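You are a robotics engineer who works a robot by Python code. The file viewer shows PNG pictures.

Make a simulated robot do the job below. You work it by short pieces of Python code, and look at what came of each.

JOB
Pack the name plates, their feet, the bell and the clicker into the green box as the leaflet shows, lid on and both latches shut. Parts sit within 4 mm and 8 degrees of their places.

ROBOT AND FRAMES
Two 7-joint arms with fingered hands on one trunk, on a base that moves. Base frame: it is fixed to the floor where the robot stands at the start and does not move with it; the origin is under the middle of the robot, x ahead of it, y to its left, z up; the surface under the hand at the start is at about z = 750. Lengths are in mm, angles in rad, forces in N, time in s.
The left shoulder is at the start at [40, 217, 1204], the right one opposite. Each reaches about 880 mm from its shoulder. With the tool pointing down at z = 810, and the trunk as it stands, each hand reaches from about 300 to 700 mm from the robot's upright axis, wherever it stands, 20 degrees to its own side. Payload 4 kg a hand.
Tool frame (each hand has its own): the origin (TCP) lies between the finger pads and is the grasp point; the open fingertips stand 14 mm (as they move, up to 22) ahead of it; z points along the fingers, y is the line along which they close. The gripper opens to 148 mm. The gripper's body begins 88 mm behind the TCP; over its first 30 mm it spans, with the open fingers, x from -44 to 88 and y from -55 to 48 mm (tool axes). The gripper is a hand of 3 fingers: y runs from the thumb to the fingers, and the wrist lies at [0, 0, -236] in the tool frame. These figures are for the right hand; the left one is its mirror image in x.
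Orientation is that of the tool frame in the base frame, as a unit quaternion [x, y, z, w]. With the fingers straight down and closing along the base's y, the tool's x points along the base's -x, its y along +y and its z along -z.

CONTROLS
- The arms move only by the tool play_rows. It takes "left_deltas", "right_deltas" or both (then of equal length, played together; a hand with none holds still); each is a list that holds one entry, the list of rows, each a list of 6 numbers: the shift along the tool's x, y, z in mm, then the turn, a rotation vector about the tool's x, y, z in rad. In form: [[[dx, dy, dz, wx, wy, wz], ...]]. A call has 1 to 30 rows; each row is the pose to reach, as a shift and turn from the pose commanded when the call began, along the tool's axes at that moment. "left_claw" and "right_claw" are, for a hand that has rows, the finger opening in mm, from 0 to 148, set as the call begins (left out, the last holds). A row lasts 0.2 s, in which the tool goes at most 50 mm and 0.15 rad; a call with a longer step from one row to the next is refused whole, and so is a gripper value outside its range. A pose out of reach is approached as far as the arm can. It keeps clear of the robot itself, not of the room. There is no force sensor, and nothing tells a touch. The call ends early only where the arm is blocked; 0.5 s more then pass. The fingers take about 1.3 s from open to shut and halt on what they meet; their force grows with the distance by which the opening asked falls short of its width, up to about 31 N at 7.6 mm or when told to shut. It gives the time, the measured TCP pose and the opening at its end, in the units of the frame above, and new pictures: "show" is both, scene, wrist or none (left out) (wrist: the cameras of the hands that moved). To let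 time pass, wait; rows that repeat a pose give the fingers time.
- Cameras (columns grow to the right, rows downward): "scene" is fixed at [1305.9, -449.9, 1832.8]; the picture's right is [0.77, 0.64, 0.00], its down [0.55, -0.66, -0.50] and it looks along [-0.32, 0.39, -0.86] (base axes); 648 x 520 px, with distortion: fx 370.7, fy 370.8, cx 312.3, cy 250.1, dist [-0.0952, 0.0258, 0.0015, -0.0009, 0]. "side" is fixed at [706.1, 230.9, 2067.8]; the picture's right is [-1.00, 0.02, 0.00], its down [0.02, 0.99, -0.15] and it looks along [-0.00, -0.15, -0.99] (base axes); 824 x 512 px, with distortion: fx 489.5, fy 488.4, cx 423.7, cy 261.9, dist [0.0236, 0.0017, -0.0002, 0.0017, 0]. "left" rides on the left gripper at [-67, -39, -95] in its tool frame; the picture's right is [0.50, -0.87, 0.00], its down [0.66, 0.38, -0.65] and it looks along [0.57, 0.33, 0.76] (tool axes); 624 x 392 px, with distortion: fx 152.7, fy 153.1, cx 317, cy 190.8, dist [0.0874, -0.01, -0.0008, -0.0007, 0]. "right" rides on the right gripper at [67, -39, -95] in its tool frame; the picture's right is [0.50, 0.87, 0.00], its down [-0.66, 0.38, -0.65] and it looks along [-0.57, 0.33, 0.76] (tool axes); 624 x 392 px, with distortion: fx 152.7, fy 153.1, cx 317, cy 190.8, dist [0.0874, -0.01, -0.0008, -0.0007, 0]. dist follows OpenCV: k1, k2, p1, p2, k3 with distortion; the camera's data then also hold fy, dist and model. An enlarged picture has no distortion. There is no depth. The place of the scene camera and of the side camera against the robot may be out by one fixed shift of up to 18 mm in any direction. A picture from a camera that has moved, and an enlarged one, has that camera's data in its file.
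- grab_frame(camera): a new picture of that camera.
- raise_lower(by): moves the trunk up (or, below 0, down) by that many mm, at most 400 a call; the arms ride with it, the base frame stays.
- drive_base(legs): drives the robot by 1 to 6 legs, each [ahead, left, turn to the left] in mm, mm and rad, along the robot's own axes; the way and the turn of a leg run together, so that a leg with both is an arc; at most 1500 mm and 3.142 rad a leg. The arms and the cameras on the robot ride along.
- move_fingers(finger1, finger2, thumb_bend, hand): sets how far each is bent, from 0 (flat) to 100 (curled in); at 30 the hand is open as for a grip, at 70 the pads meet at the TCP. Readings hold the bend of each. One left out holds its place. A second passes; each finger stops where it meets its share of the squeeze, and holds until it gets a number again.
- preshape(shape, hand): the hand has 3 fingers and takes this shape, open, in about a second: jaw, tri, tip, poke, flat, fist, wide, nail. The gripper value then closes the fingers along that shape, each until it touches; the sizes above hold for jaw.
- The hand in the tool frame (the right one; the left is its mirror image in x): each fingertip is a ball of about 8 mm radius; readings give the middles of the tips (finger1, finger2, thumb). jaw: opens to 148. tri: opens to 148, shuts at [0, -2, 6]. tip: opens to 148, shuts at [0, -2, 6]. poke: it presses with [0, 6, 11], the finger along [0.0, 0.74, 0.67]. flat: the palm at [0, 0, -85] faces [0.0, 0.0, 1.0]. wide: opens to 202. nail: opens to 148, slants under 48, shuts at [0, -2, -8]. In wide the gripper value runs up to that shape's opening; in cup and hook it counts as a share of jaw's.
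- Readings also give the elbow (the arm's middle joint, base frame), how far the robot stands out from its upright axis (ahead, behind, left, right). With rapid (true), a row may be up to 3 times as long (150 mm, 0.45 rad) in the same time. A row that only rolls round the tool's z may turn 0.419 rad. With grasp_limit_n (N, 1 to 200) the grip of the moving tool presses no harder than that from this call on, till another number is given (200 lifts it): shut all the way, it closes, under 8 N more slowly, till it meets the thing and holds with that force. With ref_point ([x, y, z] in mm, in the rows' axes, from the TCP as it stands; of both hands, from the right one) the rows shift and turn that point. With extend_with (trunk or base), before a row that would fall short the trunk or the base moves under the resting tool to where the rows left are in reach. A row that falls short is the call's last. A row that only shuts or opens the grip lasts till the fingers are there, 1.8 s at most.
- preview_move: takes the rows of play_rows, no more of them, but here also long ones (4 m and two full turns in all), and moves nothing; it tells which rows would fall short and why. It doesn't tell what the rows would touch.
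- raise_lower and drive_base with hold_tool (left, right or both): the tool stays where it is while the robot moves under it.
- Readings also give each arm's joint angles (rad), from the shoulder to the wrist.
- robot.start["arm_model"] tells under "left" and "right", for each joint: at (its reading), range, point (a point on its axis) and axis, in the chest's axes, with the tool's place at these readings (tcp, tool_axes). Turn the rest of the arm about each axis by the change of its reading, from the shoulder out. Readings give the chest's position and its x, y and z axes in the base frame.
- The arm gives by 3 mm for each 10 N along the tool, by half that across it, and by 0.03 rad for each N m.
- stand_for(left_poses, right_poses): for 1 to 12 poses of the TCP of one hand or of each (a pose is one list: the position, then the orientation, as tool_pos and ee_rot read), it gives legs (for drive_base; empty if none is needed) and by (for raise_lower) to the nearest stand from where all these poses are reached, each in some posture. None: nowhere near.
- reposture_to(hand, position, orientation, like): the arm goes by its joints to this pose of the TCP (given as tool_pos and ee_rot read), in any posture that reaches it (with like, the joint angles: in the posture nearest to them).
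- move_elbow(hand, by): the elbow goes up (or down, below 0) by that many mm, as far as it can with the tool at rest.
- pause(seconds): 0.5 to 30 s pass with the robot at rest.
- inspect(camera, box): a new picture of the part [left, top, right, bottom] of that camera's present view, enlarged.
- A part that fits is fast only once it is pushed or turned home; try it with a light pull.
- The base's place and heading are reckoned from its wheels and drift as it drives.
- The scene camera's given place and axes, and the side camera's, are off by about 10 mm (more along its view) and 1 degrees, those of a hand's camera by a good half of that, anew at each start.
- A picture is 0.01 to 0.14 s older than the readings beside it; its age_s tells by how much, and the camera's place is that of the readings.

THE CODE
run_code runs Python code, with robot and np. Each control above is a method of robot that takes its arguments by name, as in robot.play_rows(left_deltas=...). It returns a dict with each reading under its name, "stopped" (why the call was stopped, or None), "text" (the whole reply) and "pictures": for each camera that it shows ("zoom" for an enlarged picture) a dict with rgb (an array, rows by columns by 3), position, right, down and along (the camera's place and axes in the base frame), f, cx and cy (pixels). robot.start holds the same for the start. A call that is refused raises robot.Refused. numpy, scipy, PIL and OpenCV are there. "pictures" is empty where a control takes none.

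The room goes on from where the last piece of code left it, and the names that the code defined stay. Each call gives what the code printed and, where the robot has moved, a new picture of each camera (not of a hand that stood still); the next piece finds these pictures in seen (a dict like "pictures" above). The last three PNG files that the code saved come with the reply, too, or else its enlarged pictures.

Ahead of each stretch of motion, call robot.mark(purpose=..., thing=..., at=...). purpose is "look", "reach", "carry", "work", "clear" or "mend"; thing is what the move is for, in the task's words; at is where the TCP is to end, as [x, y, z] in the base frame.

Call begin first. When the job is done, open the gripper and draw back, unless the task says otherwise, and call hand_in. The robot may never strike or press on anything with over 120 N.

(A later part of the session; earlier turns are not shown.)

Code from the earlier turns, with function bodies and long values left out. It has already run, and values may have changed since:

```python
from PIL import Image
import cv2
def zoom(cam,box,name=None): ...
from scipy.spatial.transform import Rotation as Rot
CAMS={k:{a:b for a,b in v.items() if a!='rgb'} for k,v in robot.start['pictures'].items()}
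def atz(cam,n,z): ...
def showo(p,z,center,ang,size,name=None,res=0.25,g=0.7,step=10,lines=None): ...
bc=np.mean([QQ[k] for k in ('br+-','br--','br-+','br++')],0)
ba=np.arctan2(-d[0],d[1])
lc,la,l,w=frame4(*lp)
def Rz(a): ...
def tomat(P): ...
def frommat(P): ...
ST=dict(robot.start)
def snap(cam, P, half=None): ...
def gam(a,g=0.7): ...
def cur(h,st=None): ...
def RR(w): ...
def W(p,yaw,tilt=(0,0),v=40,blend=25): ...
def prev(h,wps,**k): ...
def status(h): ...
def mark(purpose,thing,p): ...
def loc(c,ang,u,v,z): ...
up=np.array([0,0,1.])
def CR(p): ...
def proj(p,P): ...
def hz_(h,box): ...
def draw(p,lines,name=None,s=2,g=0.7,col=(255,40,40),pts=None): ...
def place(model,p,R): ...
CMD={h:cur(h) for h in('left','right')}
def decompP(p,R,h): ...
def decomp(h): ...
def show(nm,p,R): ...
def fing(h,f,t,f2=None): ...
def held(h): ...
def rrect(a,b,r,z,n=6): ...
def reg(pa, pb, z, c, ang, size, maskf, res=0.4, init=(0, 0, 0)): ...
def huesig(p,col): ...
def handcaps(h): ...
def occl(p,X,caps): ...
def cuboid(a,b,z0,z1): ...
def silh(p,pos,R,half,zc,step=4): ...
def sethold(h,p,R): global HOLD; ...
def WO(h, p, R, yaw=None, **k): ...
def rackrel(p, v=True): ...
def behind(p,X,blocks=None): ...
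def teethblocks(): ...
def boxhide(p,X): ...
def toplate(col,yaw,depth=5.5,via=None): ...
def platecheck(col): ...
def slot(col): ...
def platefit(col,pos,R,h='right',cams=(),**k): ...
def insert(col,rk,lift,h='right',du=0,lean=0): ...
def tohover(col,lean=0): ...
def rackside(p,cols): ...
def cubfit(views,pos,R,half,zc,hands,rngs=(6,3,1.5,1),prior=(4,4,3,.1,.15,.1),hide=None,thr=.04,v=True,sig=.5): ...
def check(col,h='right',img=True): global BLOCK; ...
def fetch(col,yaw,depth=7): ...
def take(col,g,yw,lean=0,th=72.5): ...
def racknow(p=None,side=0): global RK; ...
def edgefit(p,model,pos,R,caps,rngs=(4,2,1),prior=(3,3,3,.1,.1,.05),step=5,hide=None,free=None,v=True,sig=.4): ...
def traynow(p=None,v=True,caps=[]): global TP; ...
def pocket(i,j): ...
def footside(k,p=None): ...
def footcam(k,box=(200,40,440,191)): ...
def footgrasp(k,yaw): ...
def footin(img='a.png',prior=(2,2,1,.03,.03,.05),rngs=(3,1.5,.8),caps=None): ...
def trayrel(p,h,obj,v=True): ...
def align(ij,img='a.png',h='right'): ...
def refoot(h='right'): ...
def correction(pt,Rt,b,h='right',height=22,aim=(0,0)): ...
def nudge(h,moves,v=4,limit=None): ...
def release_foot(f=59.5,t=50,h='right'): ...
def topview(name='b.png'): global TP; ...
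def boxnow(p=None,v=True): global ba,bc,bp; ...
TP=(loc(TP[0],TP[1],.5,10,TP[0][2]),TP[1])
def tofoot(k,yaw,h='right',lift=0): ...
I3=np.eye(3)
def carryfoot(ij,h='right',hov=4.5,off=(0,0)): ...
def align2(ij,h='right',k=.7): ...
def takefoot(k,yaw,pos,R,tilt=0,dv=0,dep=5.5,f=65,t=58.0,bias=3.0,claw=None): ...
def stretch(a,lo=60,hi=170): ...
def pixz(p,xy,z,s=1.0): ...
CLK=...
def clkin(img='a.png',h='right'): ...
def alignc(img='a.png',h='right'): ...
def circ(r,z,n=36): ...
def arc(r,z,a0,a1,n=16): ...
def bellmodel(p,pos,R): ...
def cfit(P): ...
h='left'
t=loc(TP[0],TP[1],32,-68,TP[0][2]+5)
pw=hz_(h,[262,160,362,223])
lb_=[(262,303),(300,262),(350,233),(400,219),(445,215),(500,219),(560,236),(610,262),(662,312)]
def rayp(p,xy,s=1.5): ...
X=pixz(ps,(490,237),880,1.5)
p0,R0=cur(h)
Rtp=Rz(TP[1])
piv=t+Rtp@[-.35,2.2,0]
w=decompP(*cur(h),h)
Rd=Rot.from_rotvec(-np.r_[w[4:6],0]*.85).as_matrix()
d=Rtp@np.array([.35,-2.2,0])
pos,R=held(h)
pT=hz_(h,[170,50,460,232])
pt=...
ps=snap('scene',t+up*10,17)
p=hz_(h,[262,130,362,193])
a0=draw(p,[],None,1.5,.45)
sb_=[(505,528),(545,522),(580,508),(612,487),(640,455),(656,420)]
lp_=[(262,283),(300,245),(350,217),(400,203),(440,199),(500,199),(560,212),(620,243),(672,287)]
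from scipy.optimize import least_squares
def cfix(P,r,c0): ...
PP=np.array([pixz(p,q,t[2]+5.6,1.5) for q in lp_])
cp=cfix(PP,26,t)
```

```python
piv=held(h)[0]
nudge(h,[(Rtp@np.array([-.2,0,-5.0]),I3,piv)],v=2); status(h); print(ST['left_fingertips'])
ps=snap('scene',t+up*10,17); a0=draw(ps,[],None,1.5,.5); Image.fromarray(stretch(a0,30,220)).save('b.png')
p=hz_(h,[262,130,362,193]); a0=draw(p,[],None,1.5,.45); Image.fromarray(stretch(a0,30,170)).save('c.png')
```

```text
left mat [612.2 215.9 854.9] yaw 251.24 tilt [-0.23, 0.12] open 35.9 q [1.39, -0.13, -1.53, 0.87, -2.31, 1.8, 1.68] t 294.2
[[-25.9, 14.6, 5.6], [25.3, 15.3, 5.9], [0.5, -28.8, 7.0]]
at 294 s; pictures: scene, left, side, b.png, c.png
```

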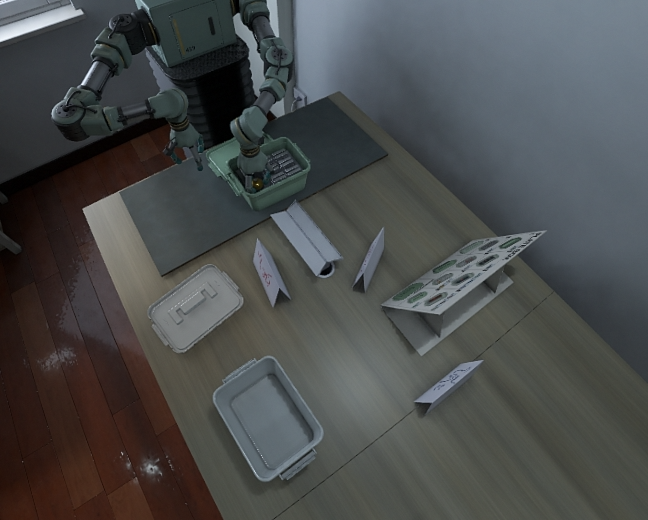

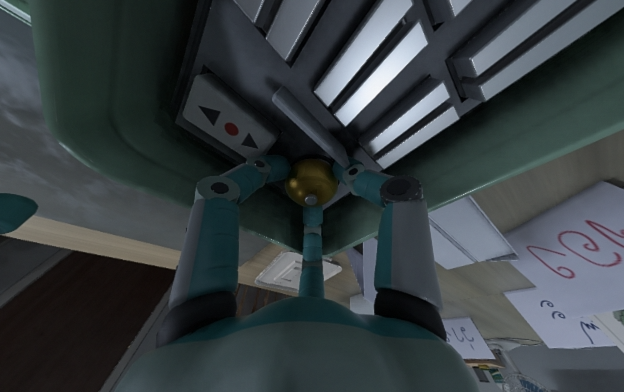

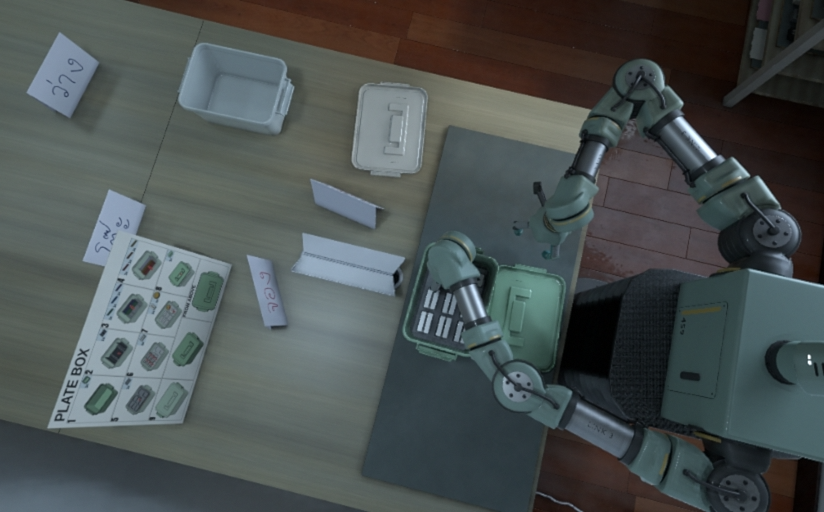

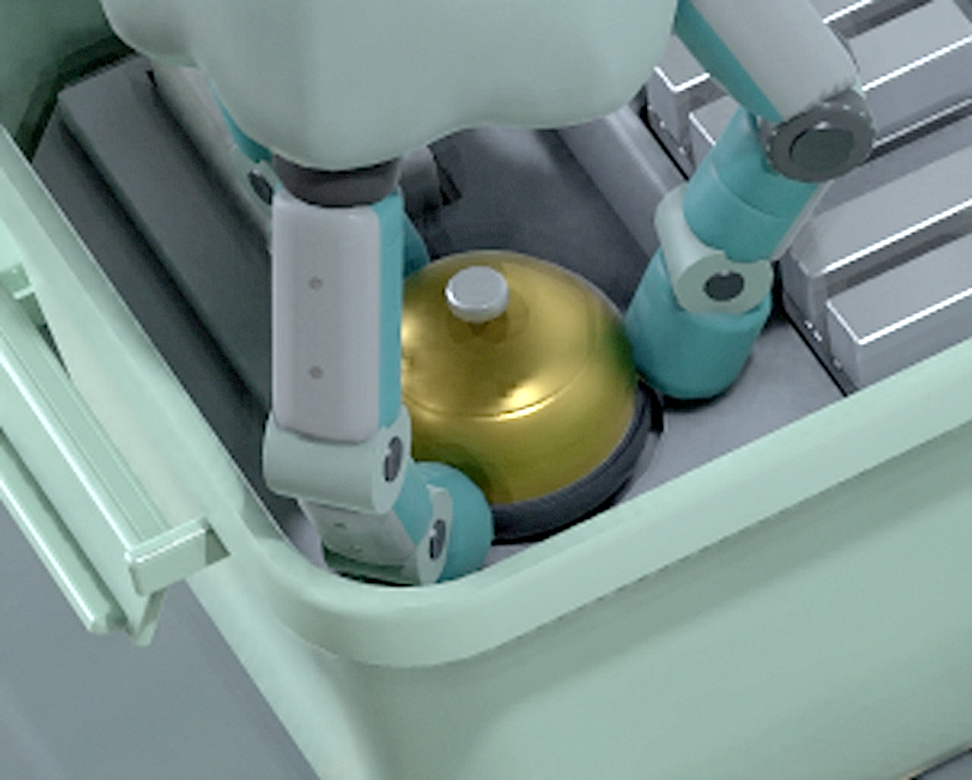

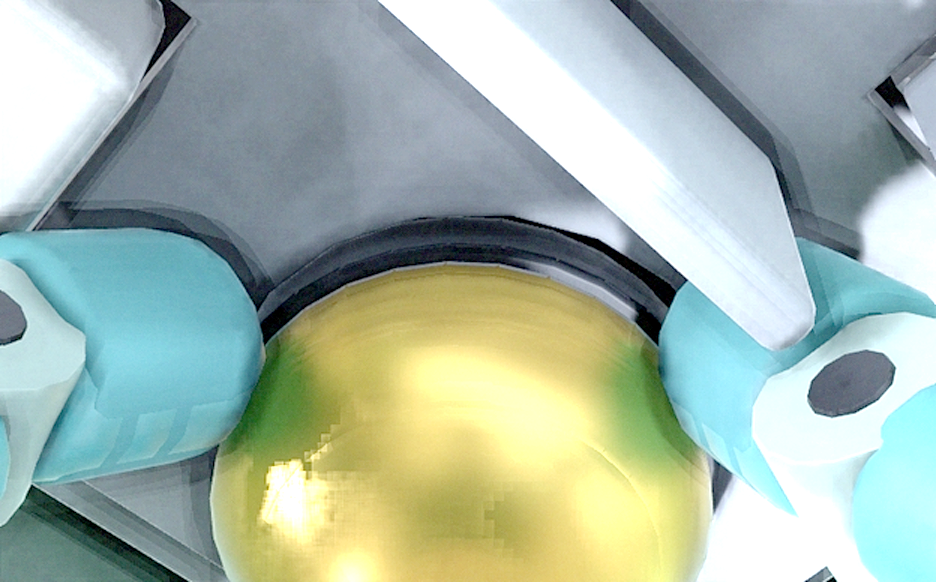

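```python
piv=held(h)[0]
nudge(h,[(Rtp@np.array([.85,.85,0.2]),I3,piv),(Rtp@np.array([.85,.85,-.8]),I3,piv)],v=1.0); status(h); print(ST['left_fingertips'])
ps=snap('scene',t+up*10,17); a0=draw(ps,[],None,1.5,.5); Image.fromarray(stretch(a0,30,220)).save('b.png')
p=hz_(h,[262,130,362,193]); a0=draw(p,[],None,1.5,.45); Image.fromarray(stretch(a0,30,170)).save('c.png')
```

```text
left mat [612.8 217.3 855.9] yaw 250.98 tilt [-0.11, 0.12] open 35.1 q [1.39, -0.14, -1.54, 0.85, -2.31, 1.8, 1.66] t 295.4
[[-25.9, 14.6, 5.6], [24.8, 16.6, 7.1], [0.8, -27.8, 5.8]]
at 295 s; pictures: scene, side, b.png, c.png
```

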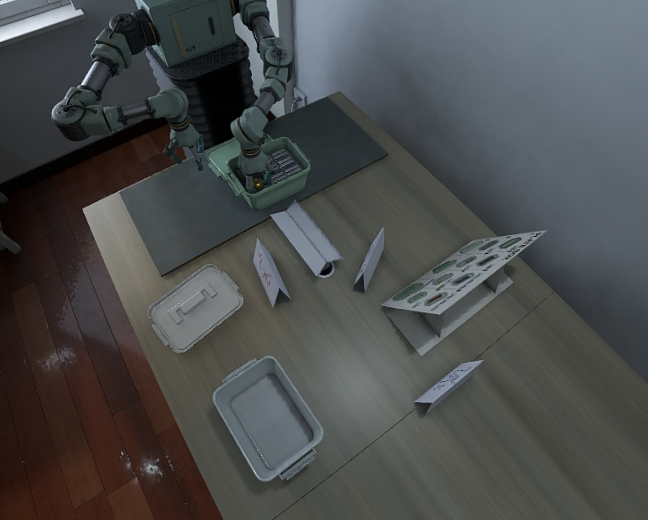

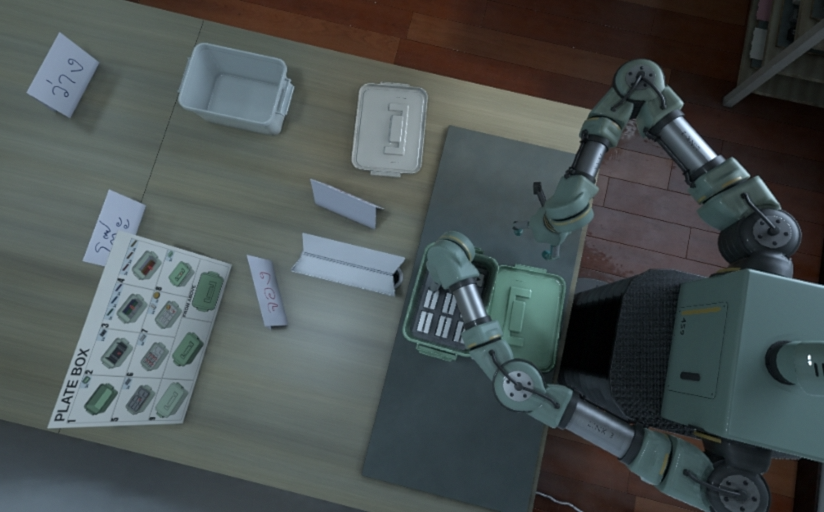

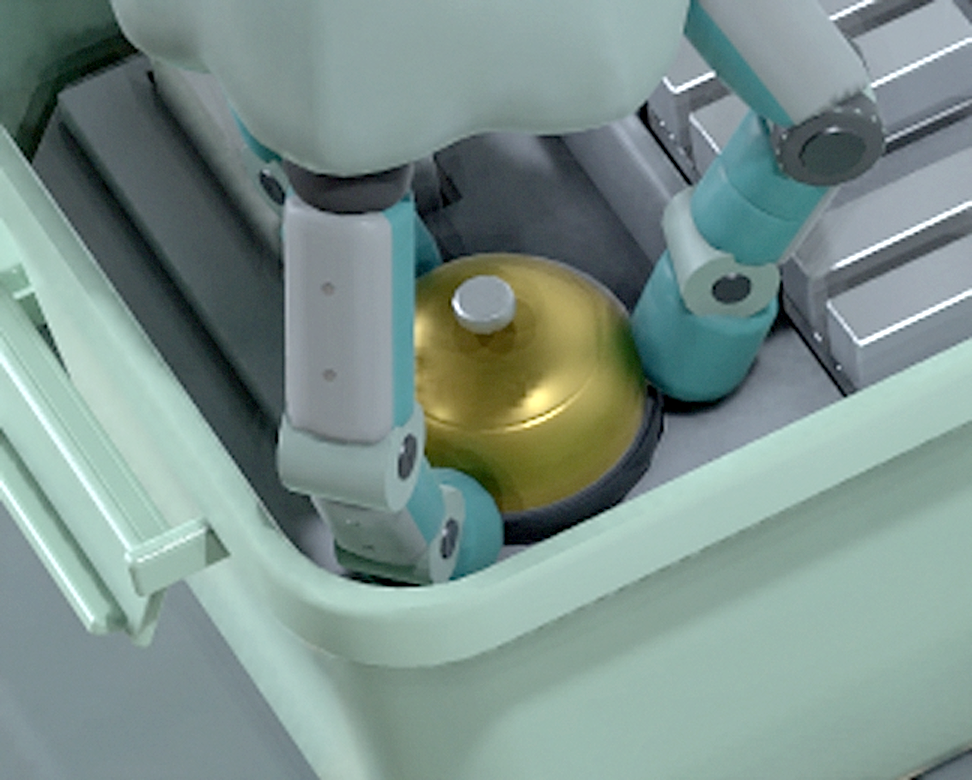

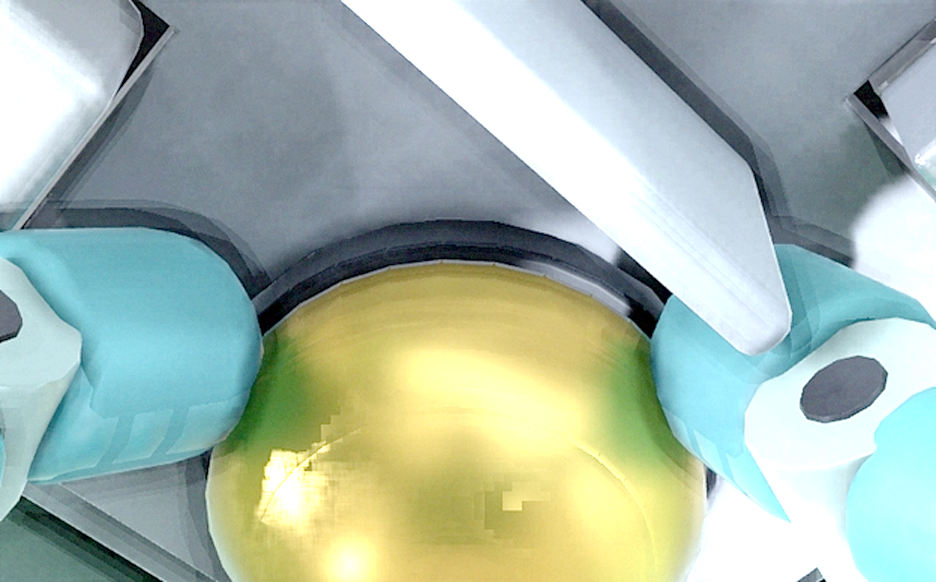

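```python
mark('clear','bell',cur(h)[0]+up*70)
fing('left',56.3,56.3)
ps=snap('scene',t+up*10,17); a0=draw(ps,[],None,1.5,.5); Image.fromarray(stretch(a0,30,220)).save('b.png')
p=hz_(h,[245,120,385,208]); a0=draw(p,[],None,1.5,.45); Image.fromarray(stretch(a0,30,200)).save('c.png')
# clicker seat, from this camera
p=hz_(h,[180,65,300,170]); ck3,Rk3=edgefit(p,CLK,loc(TP[0],TP[1],-40.3,-69.3,TP[0][2]+25),Rtp,[],rngs=(2.5,1.5,.8),prior=(2,2,2,.1,.1,.05),step=1.5)
print('clicker in tray',((ck3-TP[0])@Rtp).round(1).tolist(),np.degrees(Rot.from_matrix(Rtp.T@Rk3).as_euler('ZYX')).round(1).tolist()); draw(p,place(CLK,ck3,Rk3),'a.png',1.5,.6)
```

```text
open 38.1 bend [57.0, 57.0, 58.0] tips [[-27.8, 15.8, 5.6], [26.4, 17.2, 5.9], [0.6, -27.3, 6.1]]
edges 54 med 0.17
clicker in tray [-40.3, -69.3, 22.4] [0.9, -1.0, -2.5]
at 297 s; pictures: scene, left, side, b.png, c.png, a.png
```

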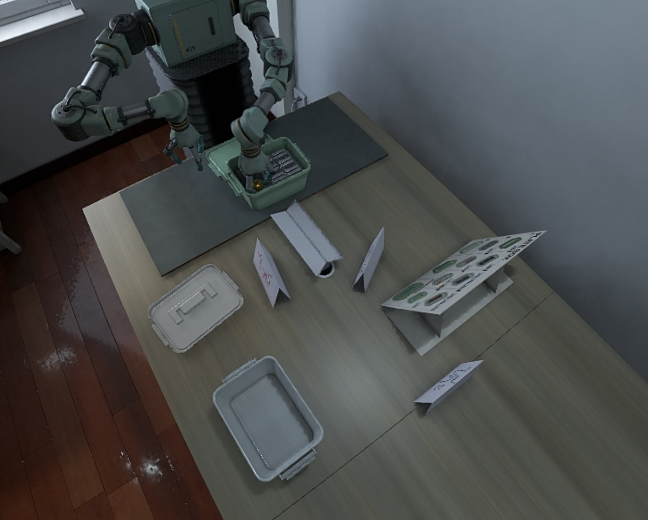

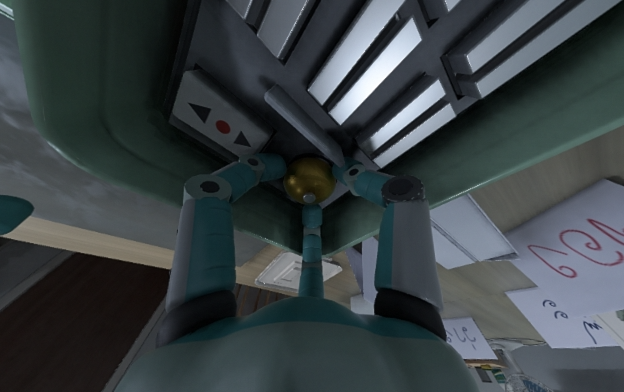

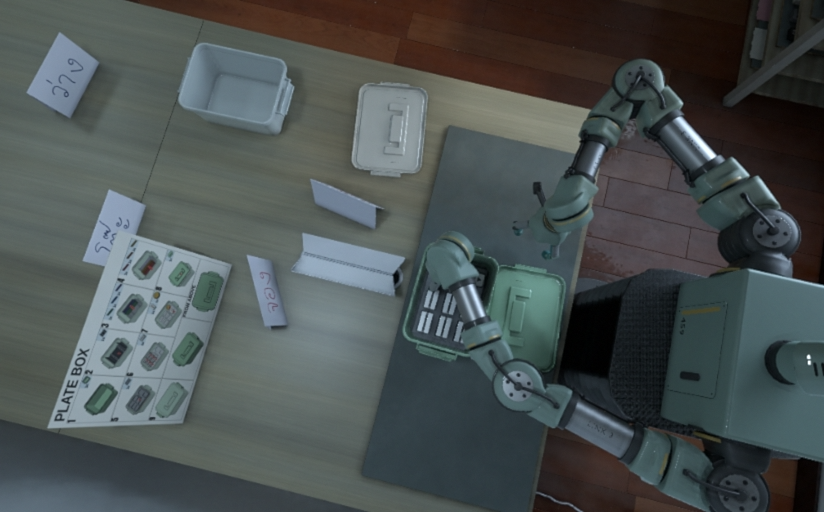

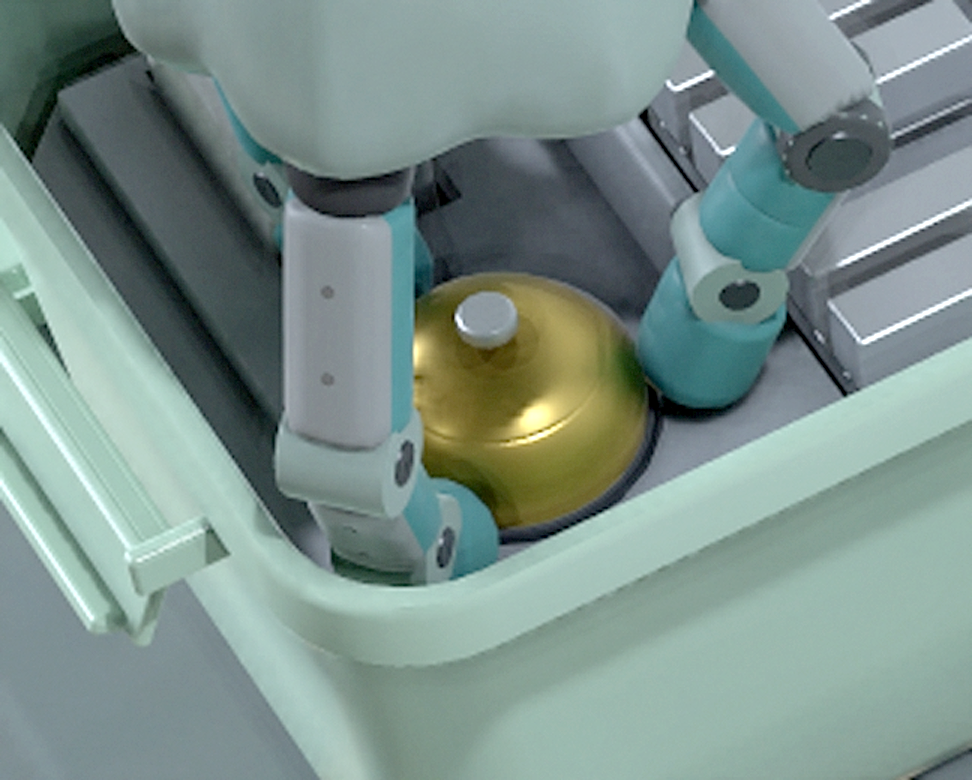

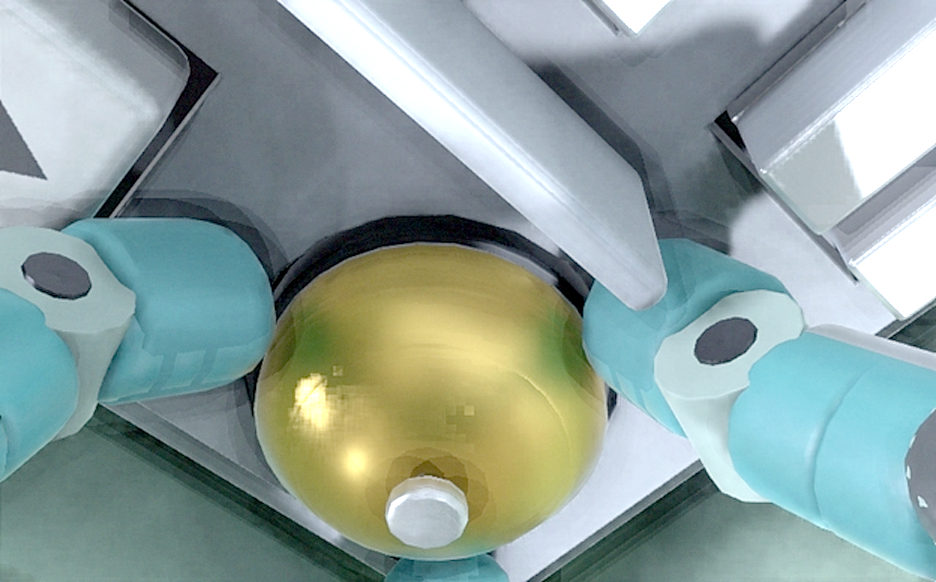

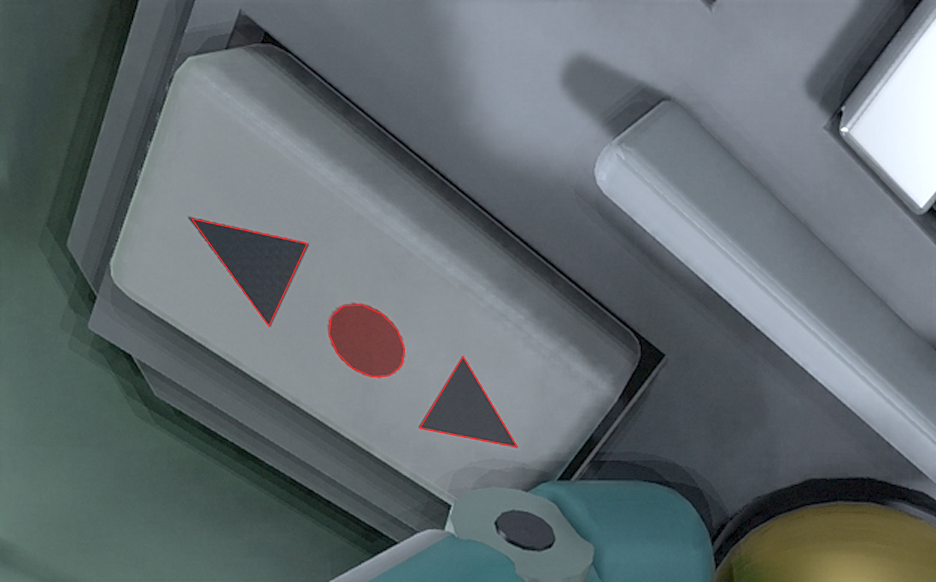

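```python
Rb=Rz(ba); bo=np.r_[bc[:2],0]
def B(u,v,z): return bo+Rb@np.array([u,v,z],float)
pR=hz_('right',[90,130,160,200]); draw(pR,[],'a.png',1.5,.9); print(pR['rgb'].shape, (CR(pR)[0]-bo)@Rb)
pS=snap('scene',B(10,-135,860),20); draw(pS,[],'b.png',1.5,.8); print((CR(pS)[0]-bo)@Rb)
pT=snap('side',B(0,135,860),50); showo(pT,862,B(0,135,862),ba,(120,60),'c.png',res=.14); print((CR(pT)[0]-bo)@Rb)
```

```text
(388, 624, 3) [-123.6 -275.2  972.4]
[ 824.9 -349.9 1832.9]
[  47.1  114.1 2059.3]
at 297 s; pictures: a.png, b.png, c.png
```

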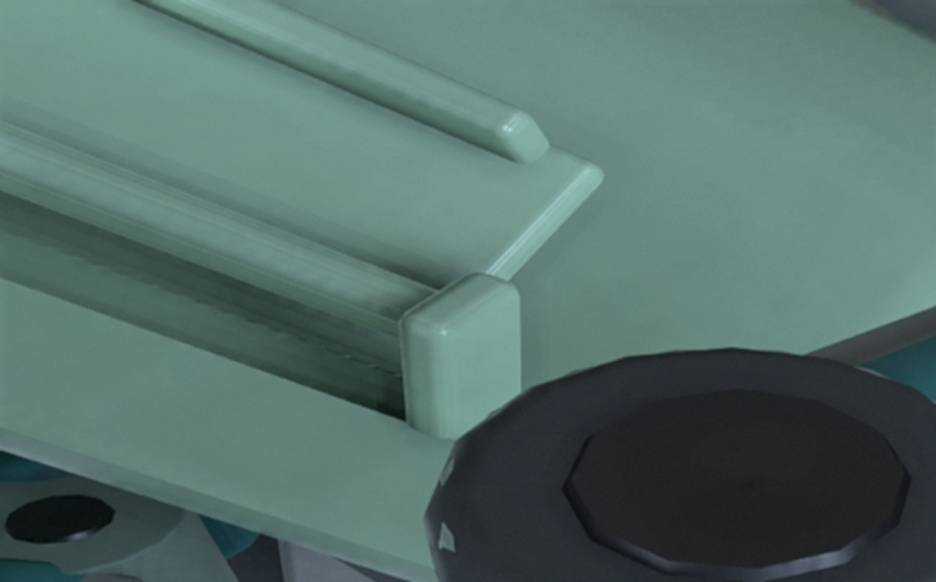

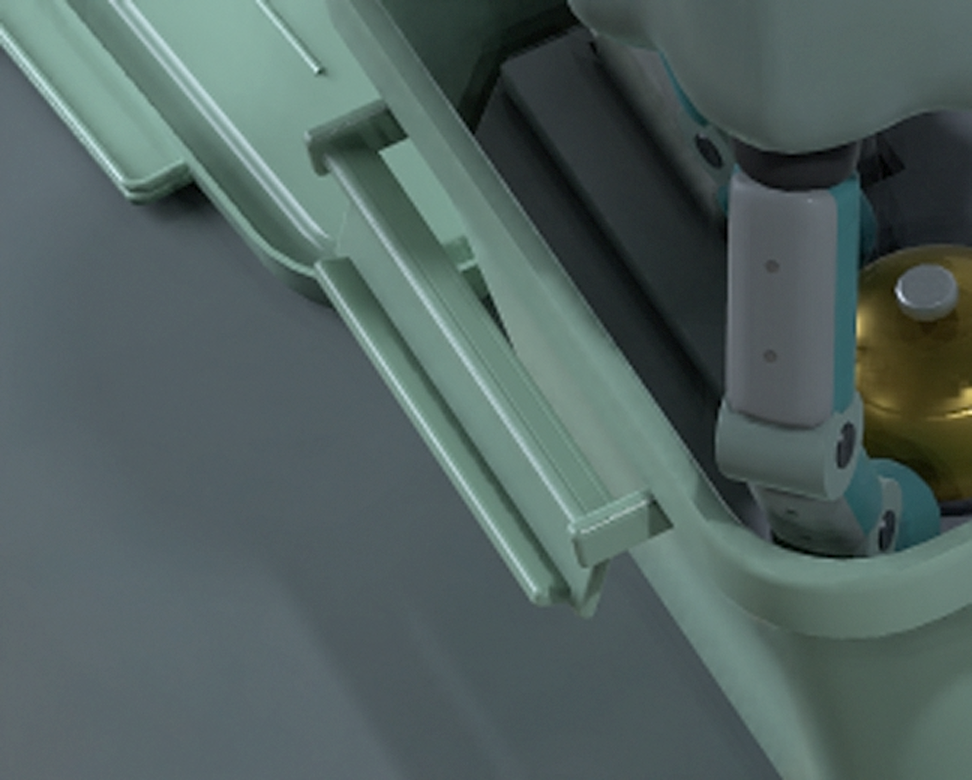

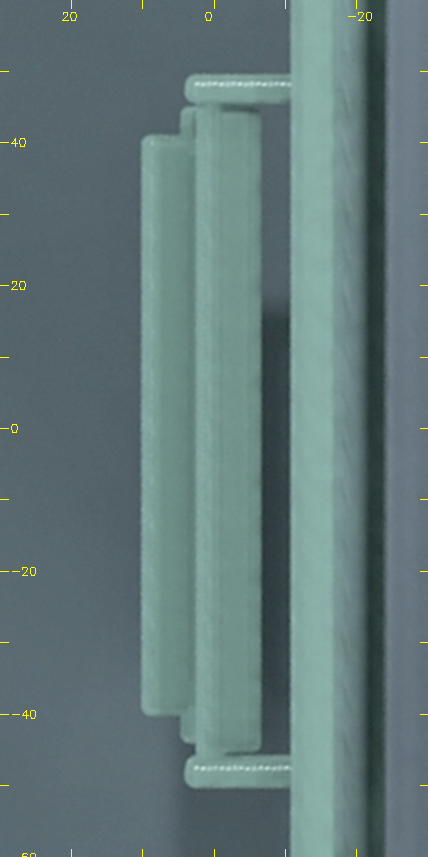

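```python
for nm,bx in [('a.png',[158,255,218,293]),('b.png',[150,375,210,418]),('c.png',[180,262,240,322])]:
    pl=zoom('side',bx); a=cv2.resize(pl['rgb'],None,fx=1.2,fy=1.2,interpolation=cv2.INTER_CUBIC); Image.fromarray(gam(a,1.0)).rotate(-75,expand=True,resample=Image.BICUBIC).save(nm)
```

```text
at 297 s; pictures: a.png, b.png, c.png
```

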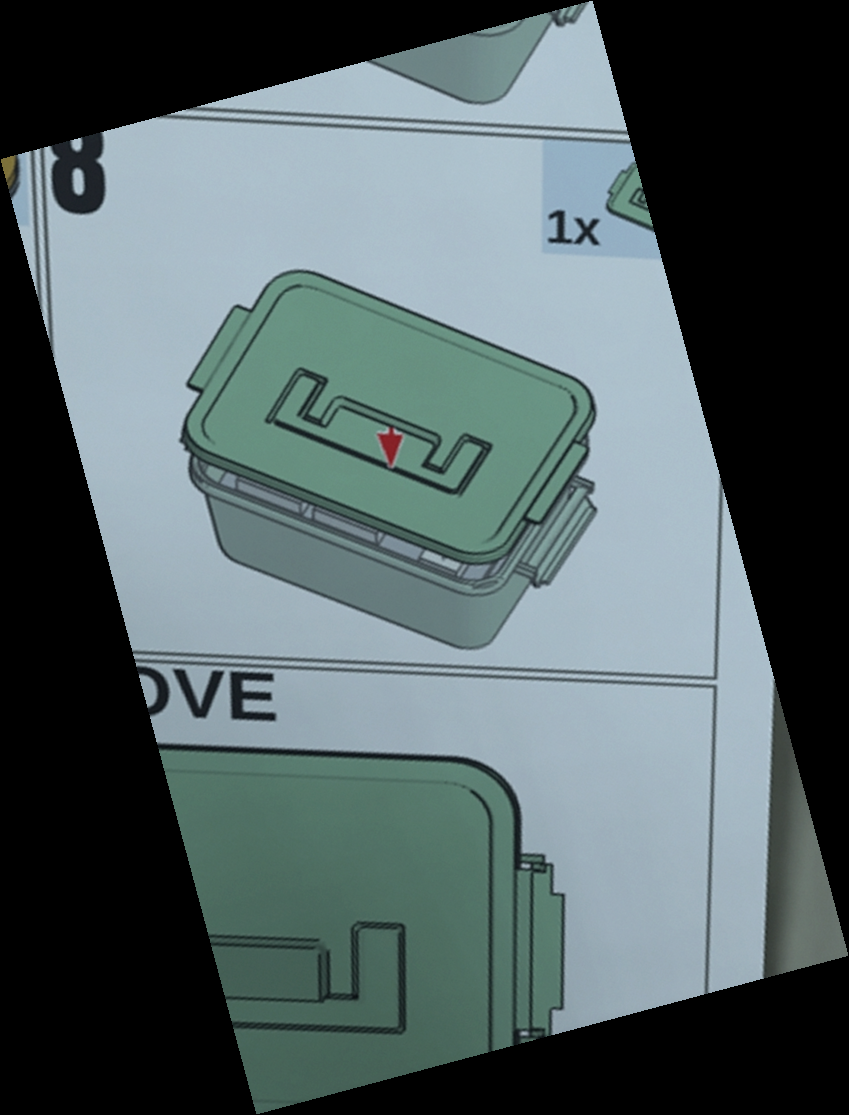

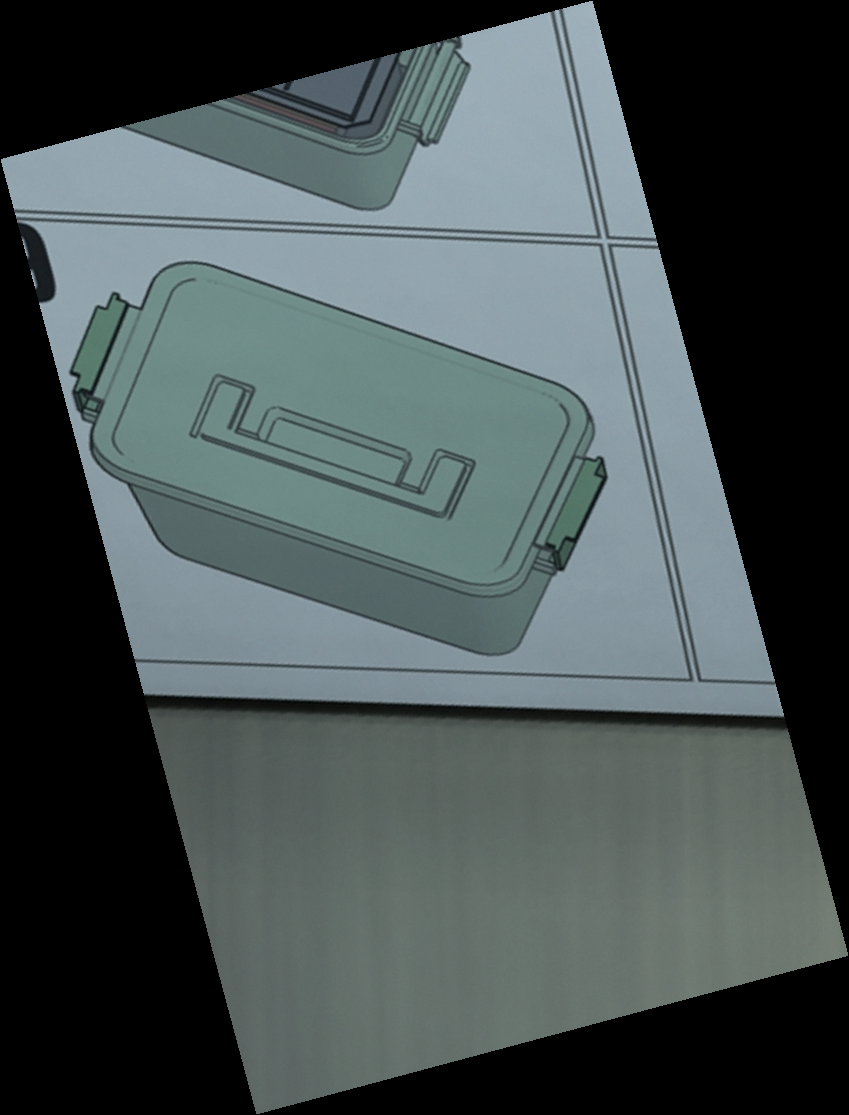

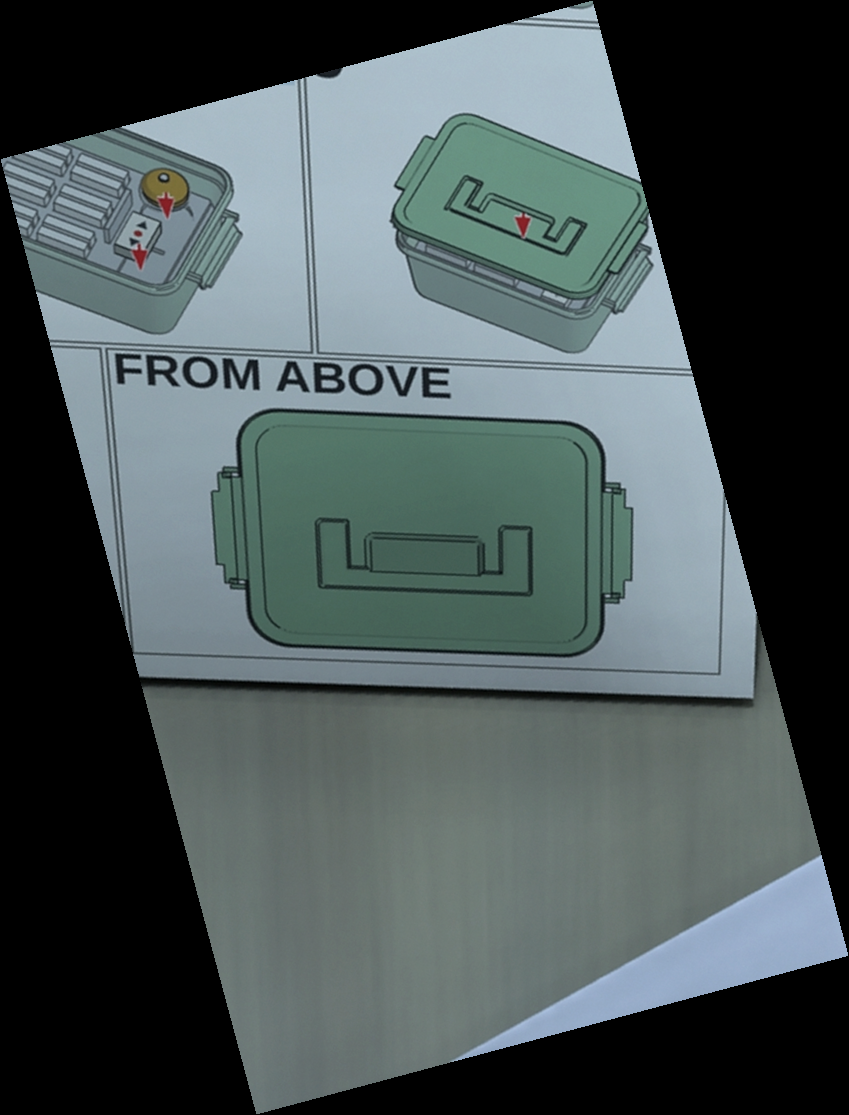

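```python
def vzgrid(u,sg,v0=115,v1=155,z0=830,z1=880,st=10):
    return [np.array([B(u,sg*v,z0),B(u,sg*v,z1)]) for v in range(v0,v1+1,st)]+[np.array([B(u,sg*v0,z),B(u,sg*v1,z)]) for z in range(z0,z1+1,st)]
def onu(p,xy,u,s=1.5):
    C,d=rayp(p,xy,s); Cb=(C-bo)@Rb; db=d@Rb; return (Cb+db*(u-Cb[0])/db[0]).round(1).tolist()
print('R: plate tip',onu(pR,(603,175),-44.3),'plate top',onu(pR,(500,278),-44.3),'lip tip',onu(pR,(515,115),-40.3),onu(pR,(530,118),-40.3),'lip root',onu(pR,(548,146),-40.3),onu(pR,(528,163),-40.3))
print('R: bracket',onu(pR,(440,328),-50),onu(pR,(512,283),-50),onu(pR,(445,438),-50),onu(pR,(520,390),-50))
print('S: plate tip',onu(pS,(590,614),44.5),'edge',onu(pS,(606,563),44.5),'lip',onu(pS,(537,603),41),onu(pS,(533,590),41),onu(pS,(568,598),41),'bracket',onu(pS,(578,530),49.5),onu(pS,(585,565),49.5),onu(pS,(650,495),49.5),onu(pS,(672,527),49.5))
draw(pS,vzgrid(44.5,-1),'a.png',1.5,.8)
pg=zoom('side',[255,70,310,125]); Image.fromarray(gam(cv2.resize(pg['rgb'],None,fx=1.2,fy=1.2,interpolation=cv2.INTER_CUBIC),1.0)).save('b.png')
pg=zoom('scene',[275,445,325,485]); Image.fromarray(gam(cv2.resize(pg['rgb'],None,fx=1.3,fy=1.3,interpolation=cv2.INTER_CUBIC),.8)).save('c.png')
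```

```text
R: plate tip [-44.3, -137.5, 843.4] plate top [-44.3, -132.2, 856.1] lip tip [-40.3, -145.3, 848.2] [-40.3, -144.0, 846.4] lip root [-40.3, -139.1, 844.2] [-40.3, -138.3, 846.7]
R: bracket [-50.0, -141.1, 870.8] [-50.0, -140.9, 863.2] [-50.0, -126.3, 870.9] [-50.0, -125.5, 862.4]
S: plate tip [44.5, -137.9, 843.7] edge [44.5, -133.2, 853.7] lip [41.0, -144.9, 847.5] [41.0, -144.9, 850.9] [41.0, -139.7, 845.3] bracket [49.5, -137.6, 870.2] [49.5, -138.0, 861.7] [49.5, -124.9, 870.5] [49.5, -122.7, 861.1]
at 297 s; pictures: a.png, b.png, c.png
```

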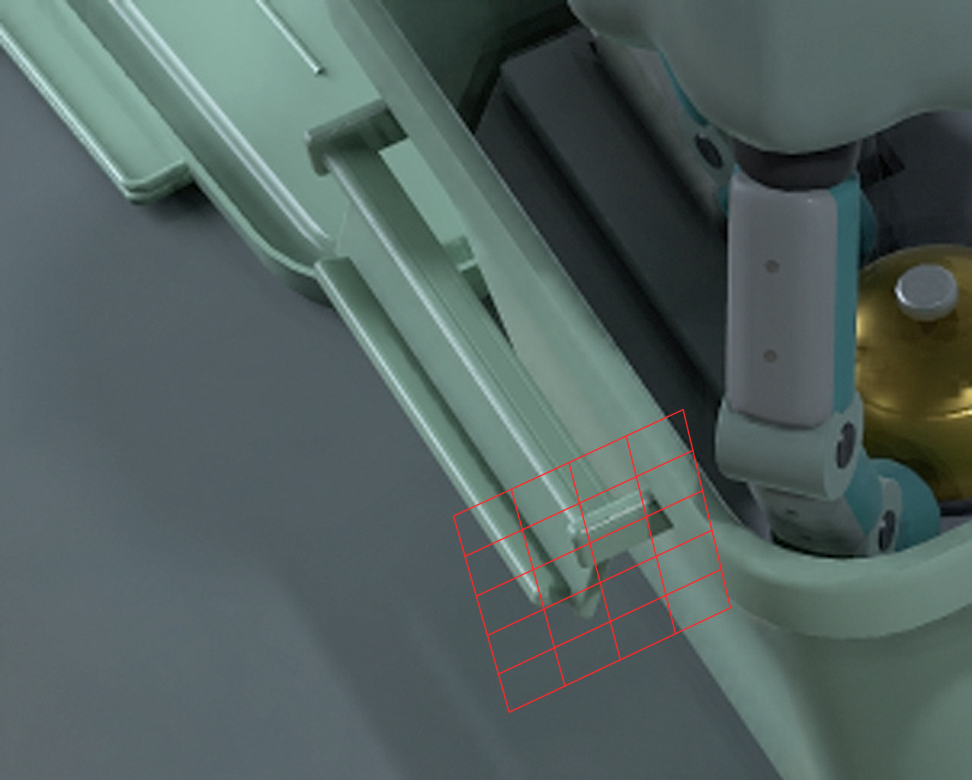

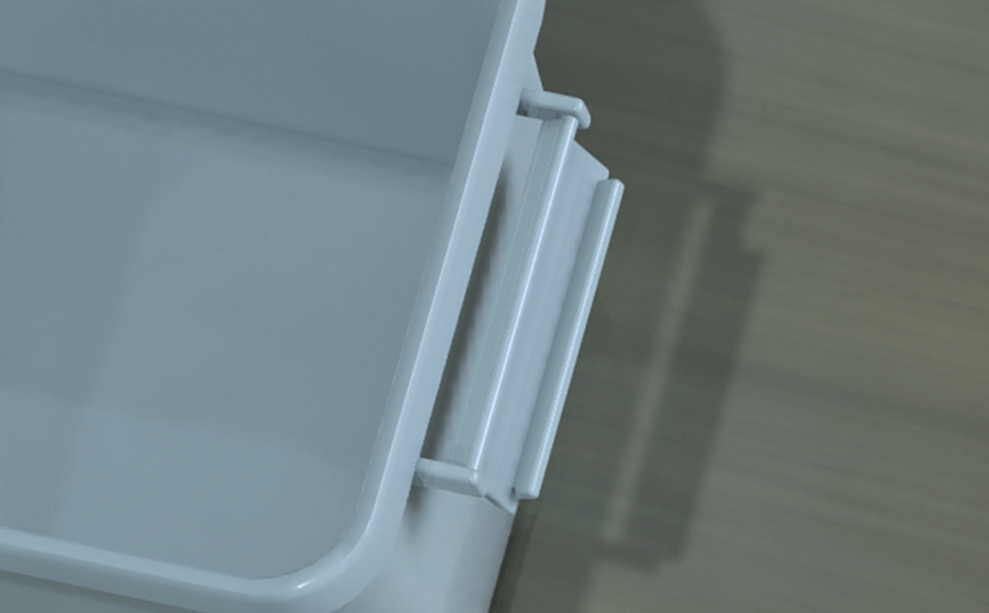

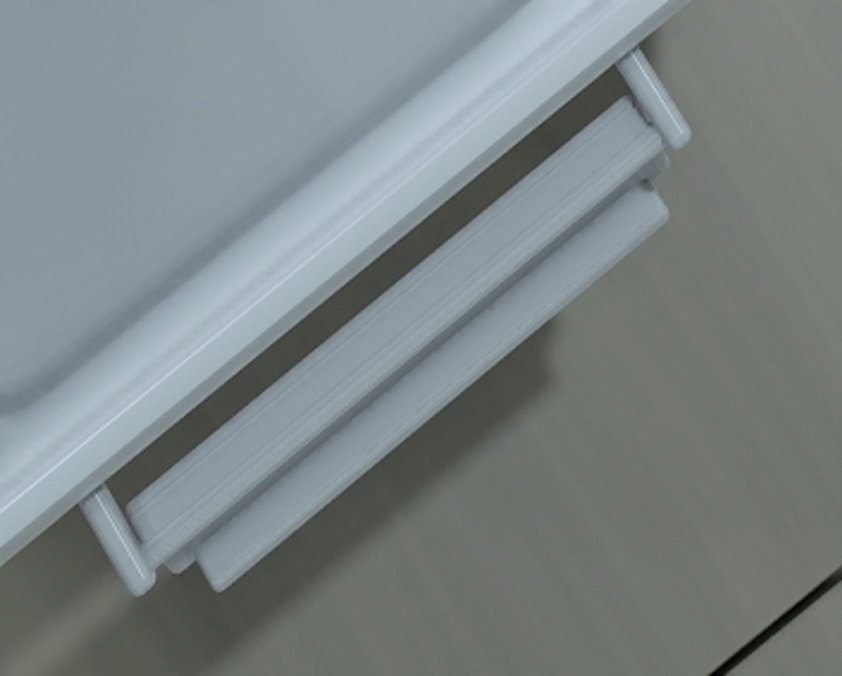

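```python
pl=zoom('side',[150,375,210,418]); a=Image.fromarray(cv2.resize(pl['rgb'],None,fx=1.2,fy=1.2,interpolation=cv2.INTER_CUBIC)).rotate(-75,expand=True,resample=Image.BICUBIC)
pl2=zoom('side',[158,255,218,293]); a2=Image.fromarray(cv2.resize(pl2['rgb'],None,fx=1.2,fy=1.2,interpolation=cv2.INTER_CUBIC)).rotate(-75,expand=True,resample=Image.BICUBIC)
im=Image.new('RGB',(1200,760)); im.paste(a.crop((50,270,170,460)).resize((480,760),Image.BICUBIC),(0,0)); im.paste(a.crop((500,420,640,610)).resize((560,760),Image.BICUBIC),(500,0)); im.save('a.png')
im=Image.new('RGB',(1200,760)); im.paste(a2.crop((490,420,630,610)).resize((560,760),Image.BICUBIC),(0,0)); im.paste(a2.crop((460,830,600,1060)).resize((463,760),Image.BICUBIC),(600,0)); im.save('b.png')
# wall and table edge on the left
for xy in [(340,93),(553,292)]:
    c=CAMS['scene']; n=cv2.undistortPoints(np.array([[xy]],float),np.array([[c['f'],0,c['cx']],[0,c['f'],c['cy']],[0,0,1]]),np.array(c['dist'],float))[0,0]; print(tomat(atz('scene',n,753)))
print(ST['left_elbow'] if 'left_elbow' in ST else [k for k in ST])
```

```text
[280.3 827.4 753. ]
[1464.8  826.3  753. ]
[530.4, 309.7, 1121.1]
at 297 s; pictures: a.png, b.png
```

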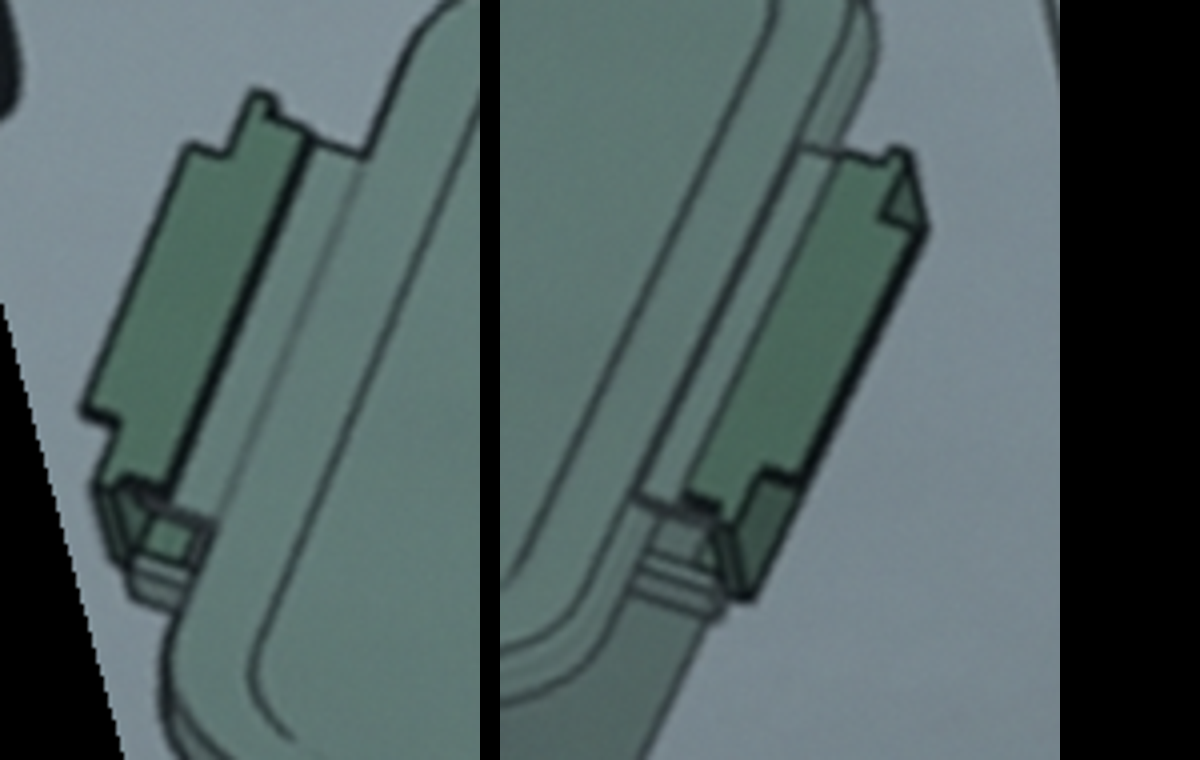

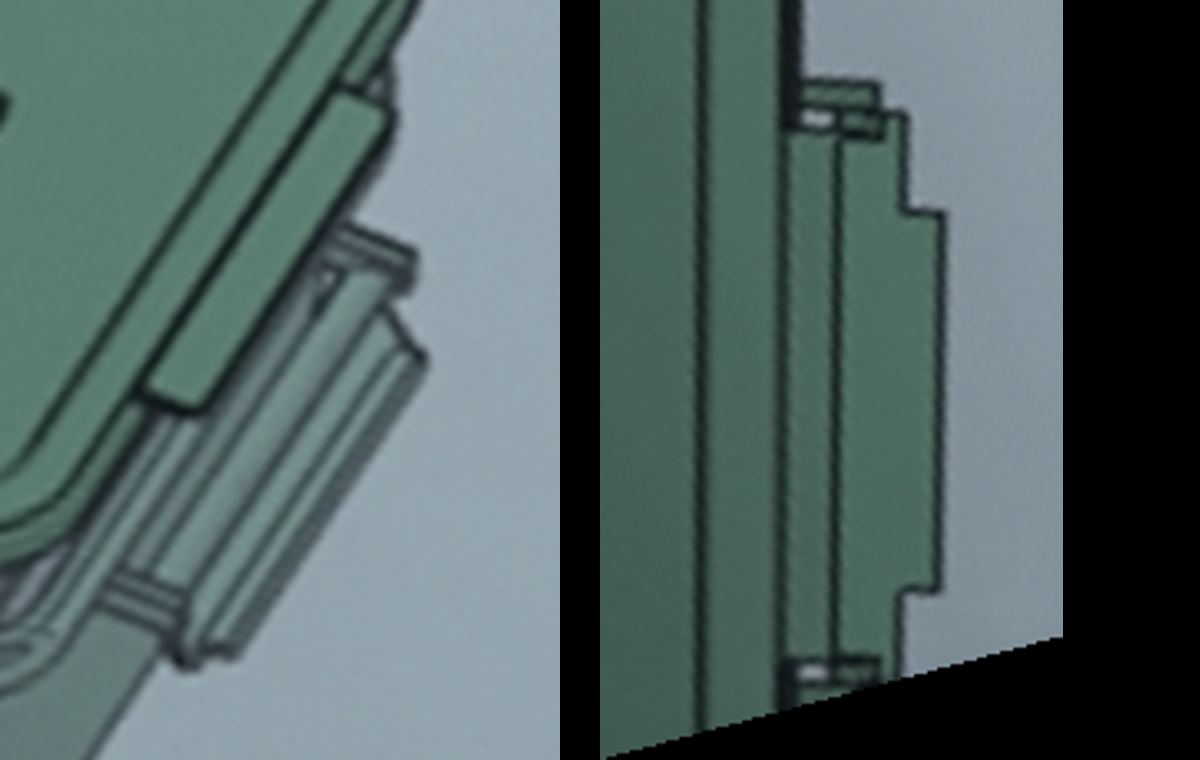

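```python
uh=Rb[:,0]; vh=Rb[:,1]; HZ=866.; HV=135.5
def latchpose(h,v,z,al,u=0,yf=29.):
    # pose that puts the middle of the two fingertips at (u,+-v,z) in the box frame; wrist leans outward by al
    sg=1 if h=='left' else -1; T_=(-sg*np.radians(al)*Rz(ba)[:,0])[:2]; yw=ba+1.5*np.pi
    R=RR(np.r_[0,0,0,yw,T_]); P=np.r_[bc[:2],0]+Rz(ba)@[u,sg*v,z]
    return P-R@[0,yf,6],yw,T_
w=decompP(*CMD['left'],'left')
wl0=[W(w[:3]+up*10,w[3],w[4:],v=5,blend=5),W(np.r_[w[:2],910]+frommat([-3,8,0]),w[3],v=25)]
P,yw,T_=latchpose('left',225,885,55)
wl=[W(frommat([596,400,935]),yw,T_*.4,v=42,blend=40),W(P,yw,T_,v=36)]
prev('left',wl0+wl+[W(*latchpose('left',136,847,55)),W(*latchpose('left',154,866,55)),W(*latchpose('left',138,884,50))])
gl=loc(lc,la,10.5,0,761+14)
wr=[W(frommat([396,130,880]),la+np.pi,v=14,blend=30),W(gl+up*70+frommat([0,-30,0]),la+np.pi,v=18,blend=30),W(gl+up*34,la+np.pi,v=16)]
tl=B(-10.5,0,897)
prev('right',wr+[W(gl,la+np.pi),W(gl+up*160+frommat([-10,0,0]),la+np.pi),W(tl+up*40,ba+2*np.pi),W(tl,ba+2*np.pi),W(tl+up*50,ba+2*np.pi),W(*latchpose('right',200,885,45)),W(*latchpose('right',136,847,45)),W(*latchpose('right',138,884,45))])
```

```text
17 rows: every row is in reach
left fingertips at the last pose, as now bent (base frame): [[650.0, 272.0, 876.0], [706.0, 253.0, 876.0], [687.0, 290.0, 839.0]]
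58 rows: right hand would fall short: row 14, 15, 16, 17, 18, 19, 20, 21, 22, 23, 24, 25, 26, 27, 28, 29, 30 (row 14: the arm would meet the other arm; short by 16.0 mm and 0.262 rad; another posture of the arm reaches the last pose; with extend_with the robot looks for a place from which the rows are in reach)
right fingertips at the last pose, as now bent (base frame): [[635.0, -19.0, 888.0], [557.0, 5.0, 887.0], [611.0, 42.0, 938.0]]
at 297 s; pictures: scene, side
```

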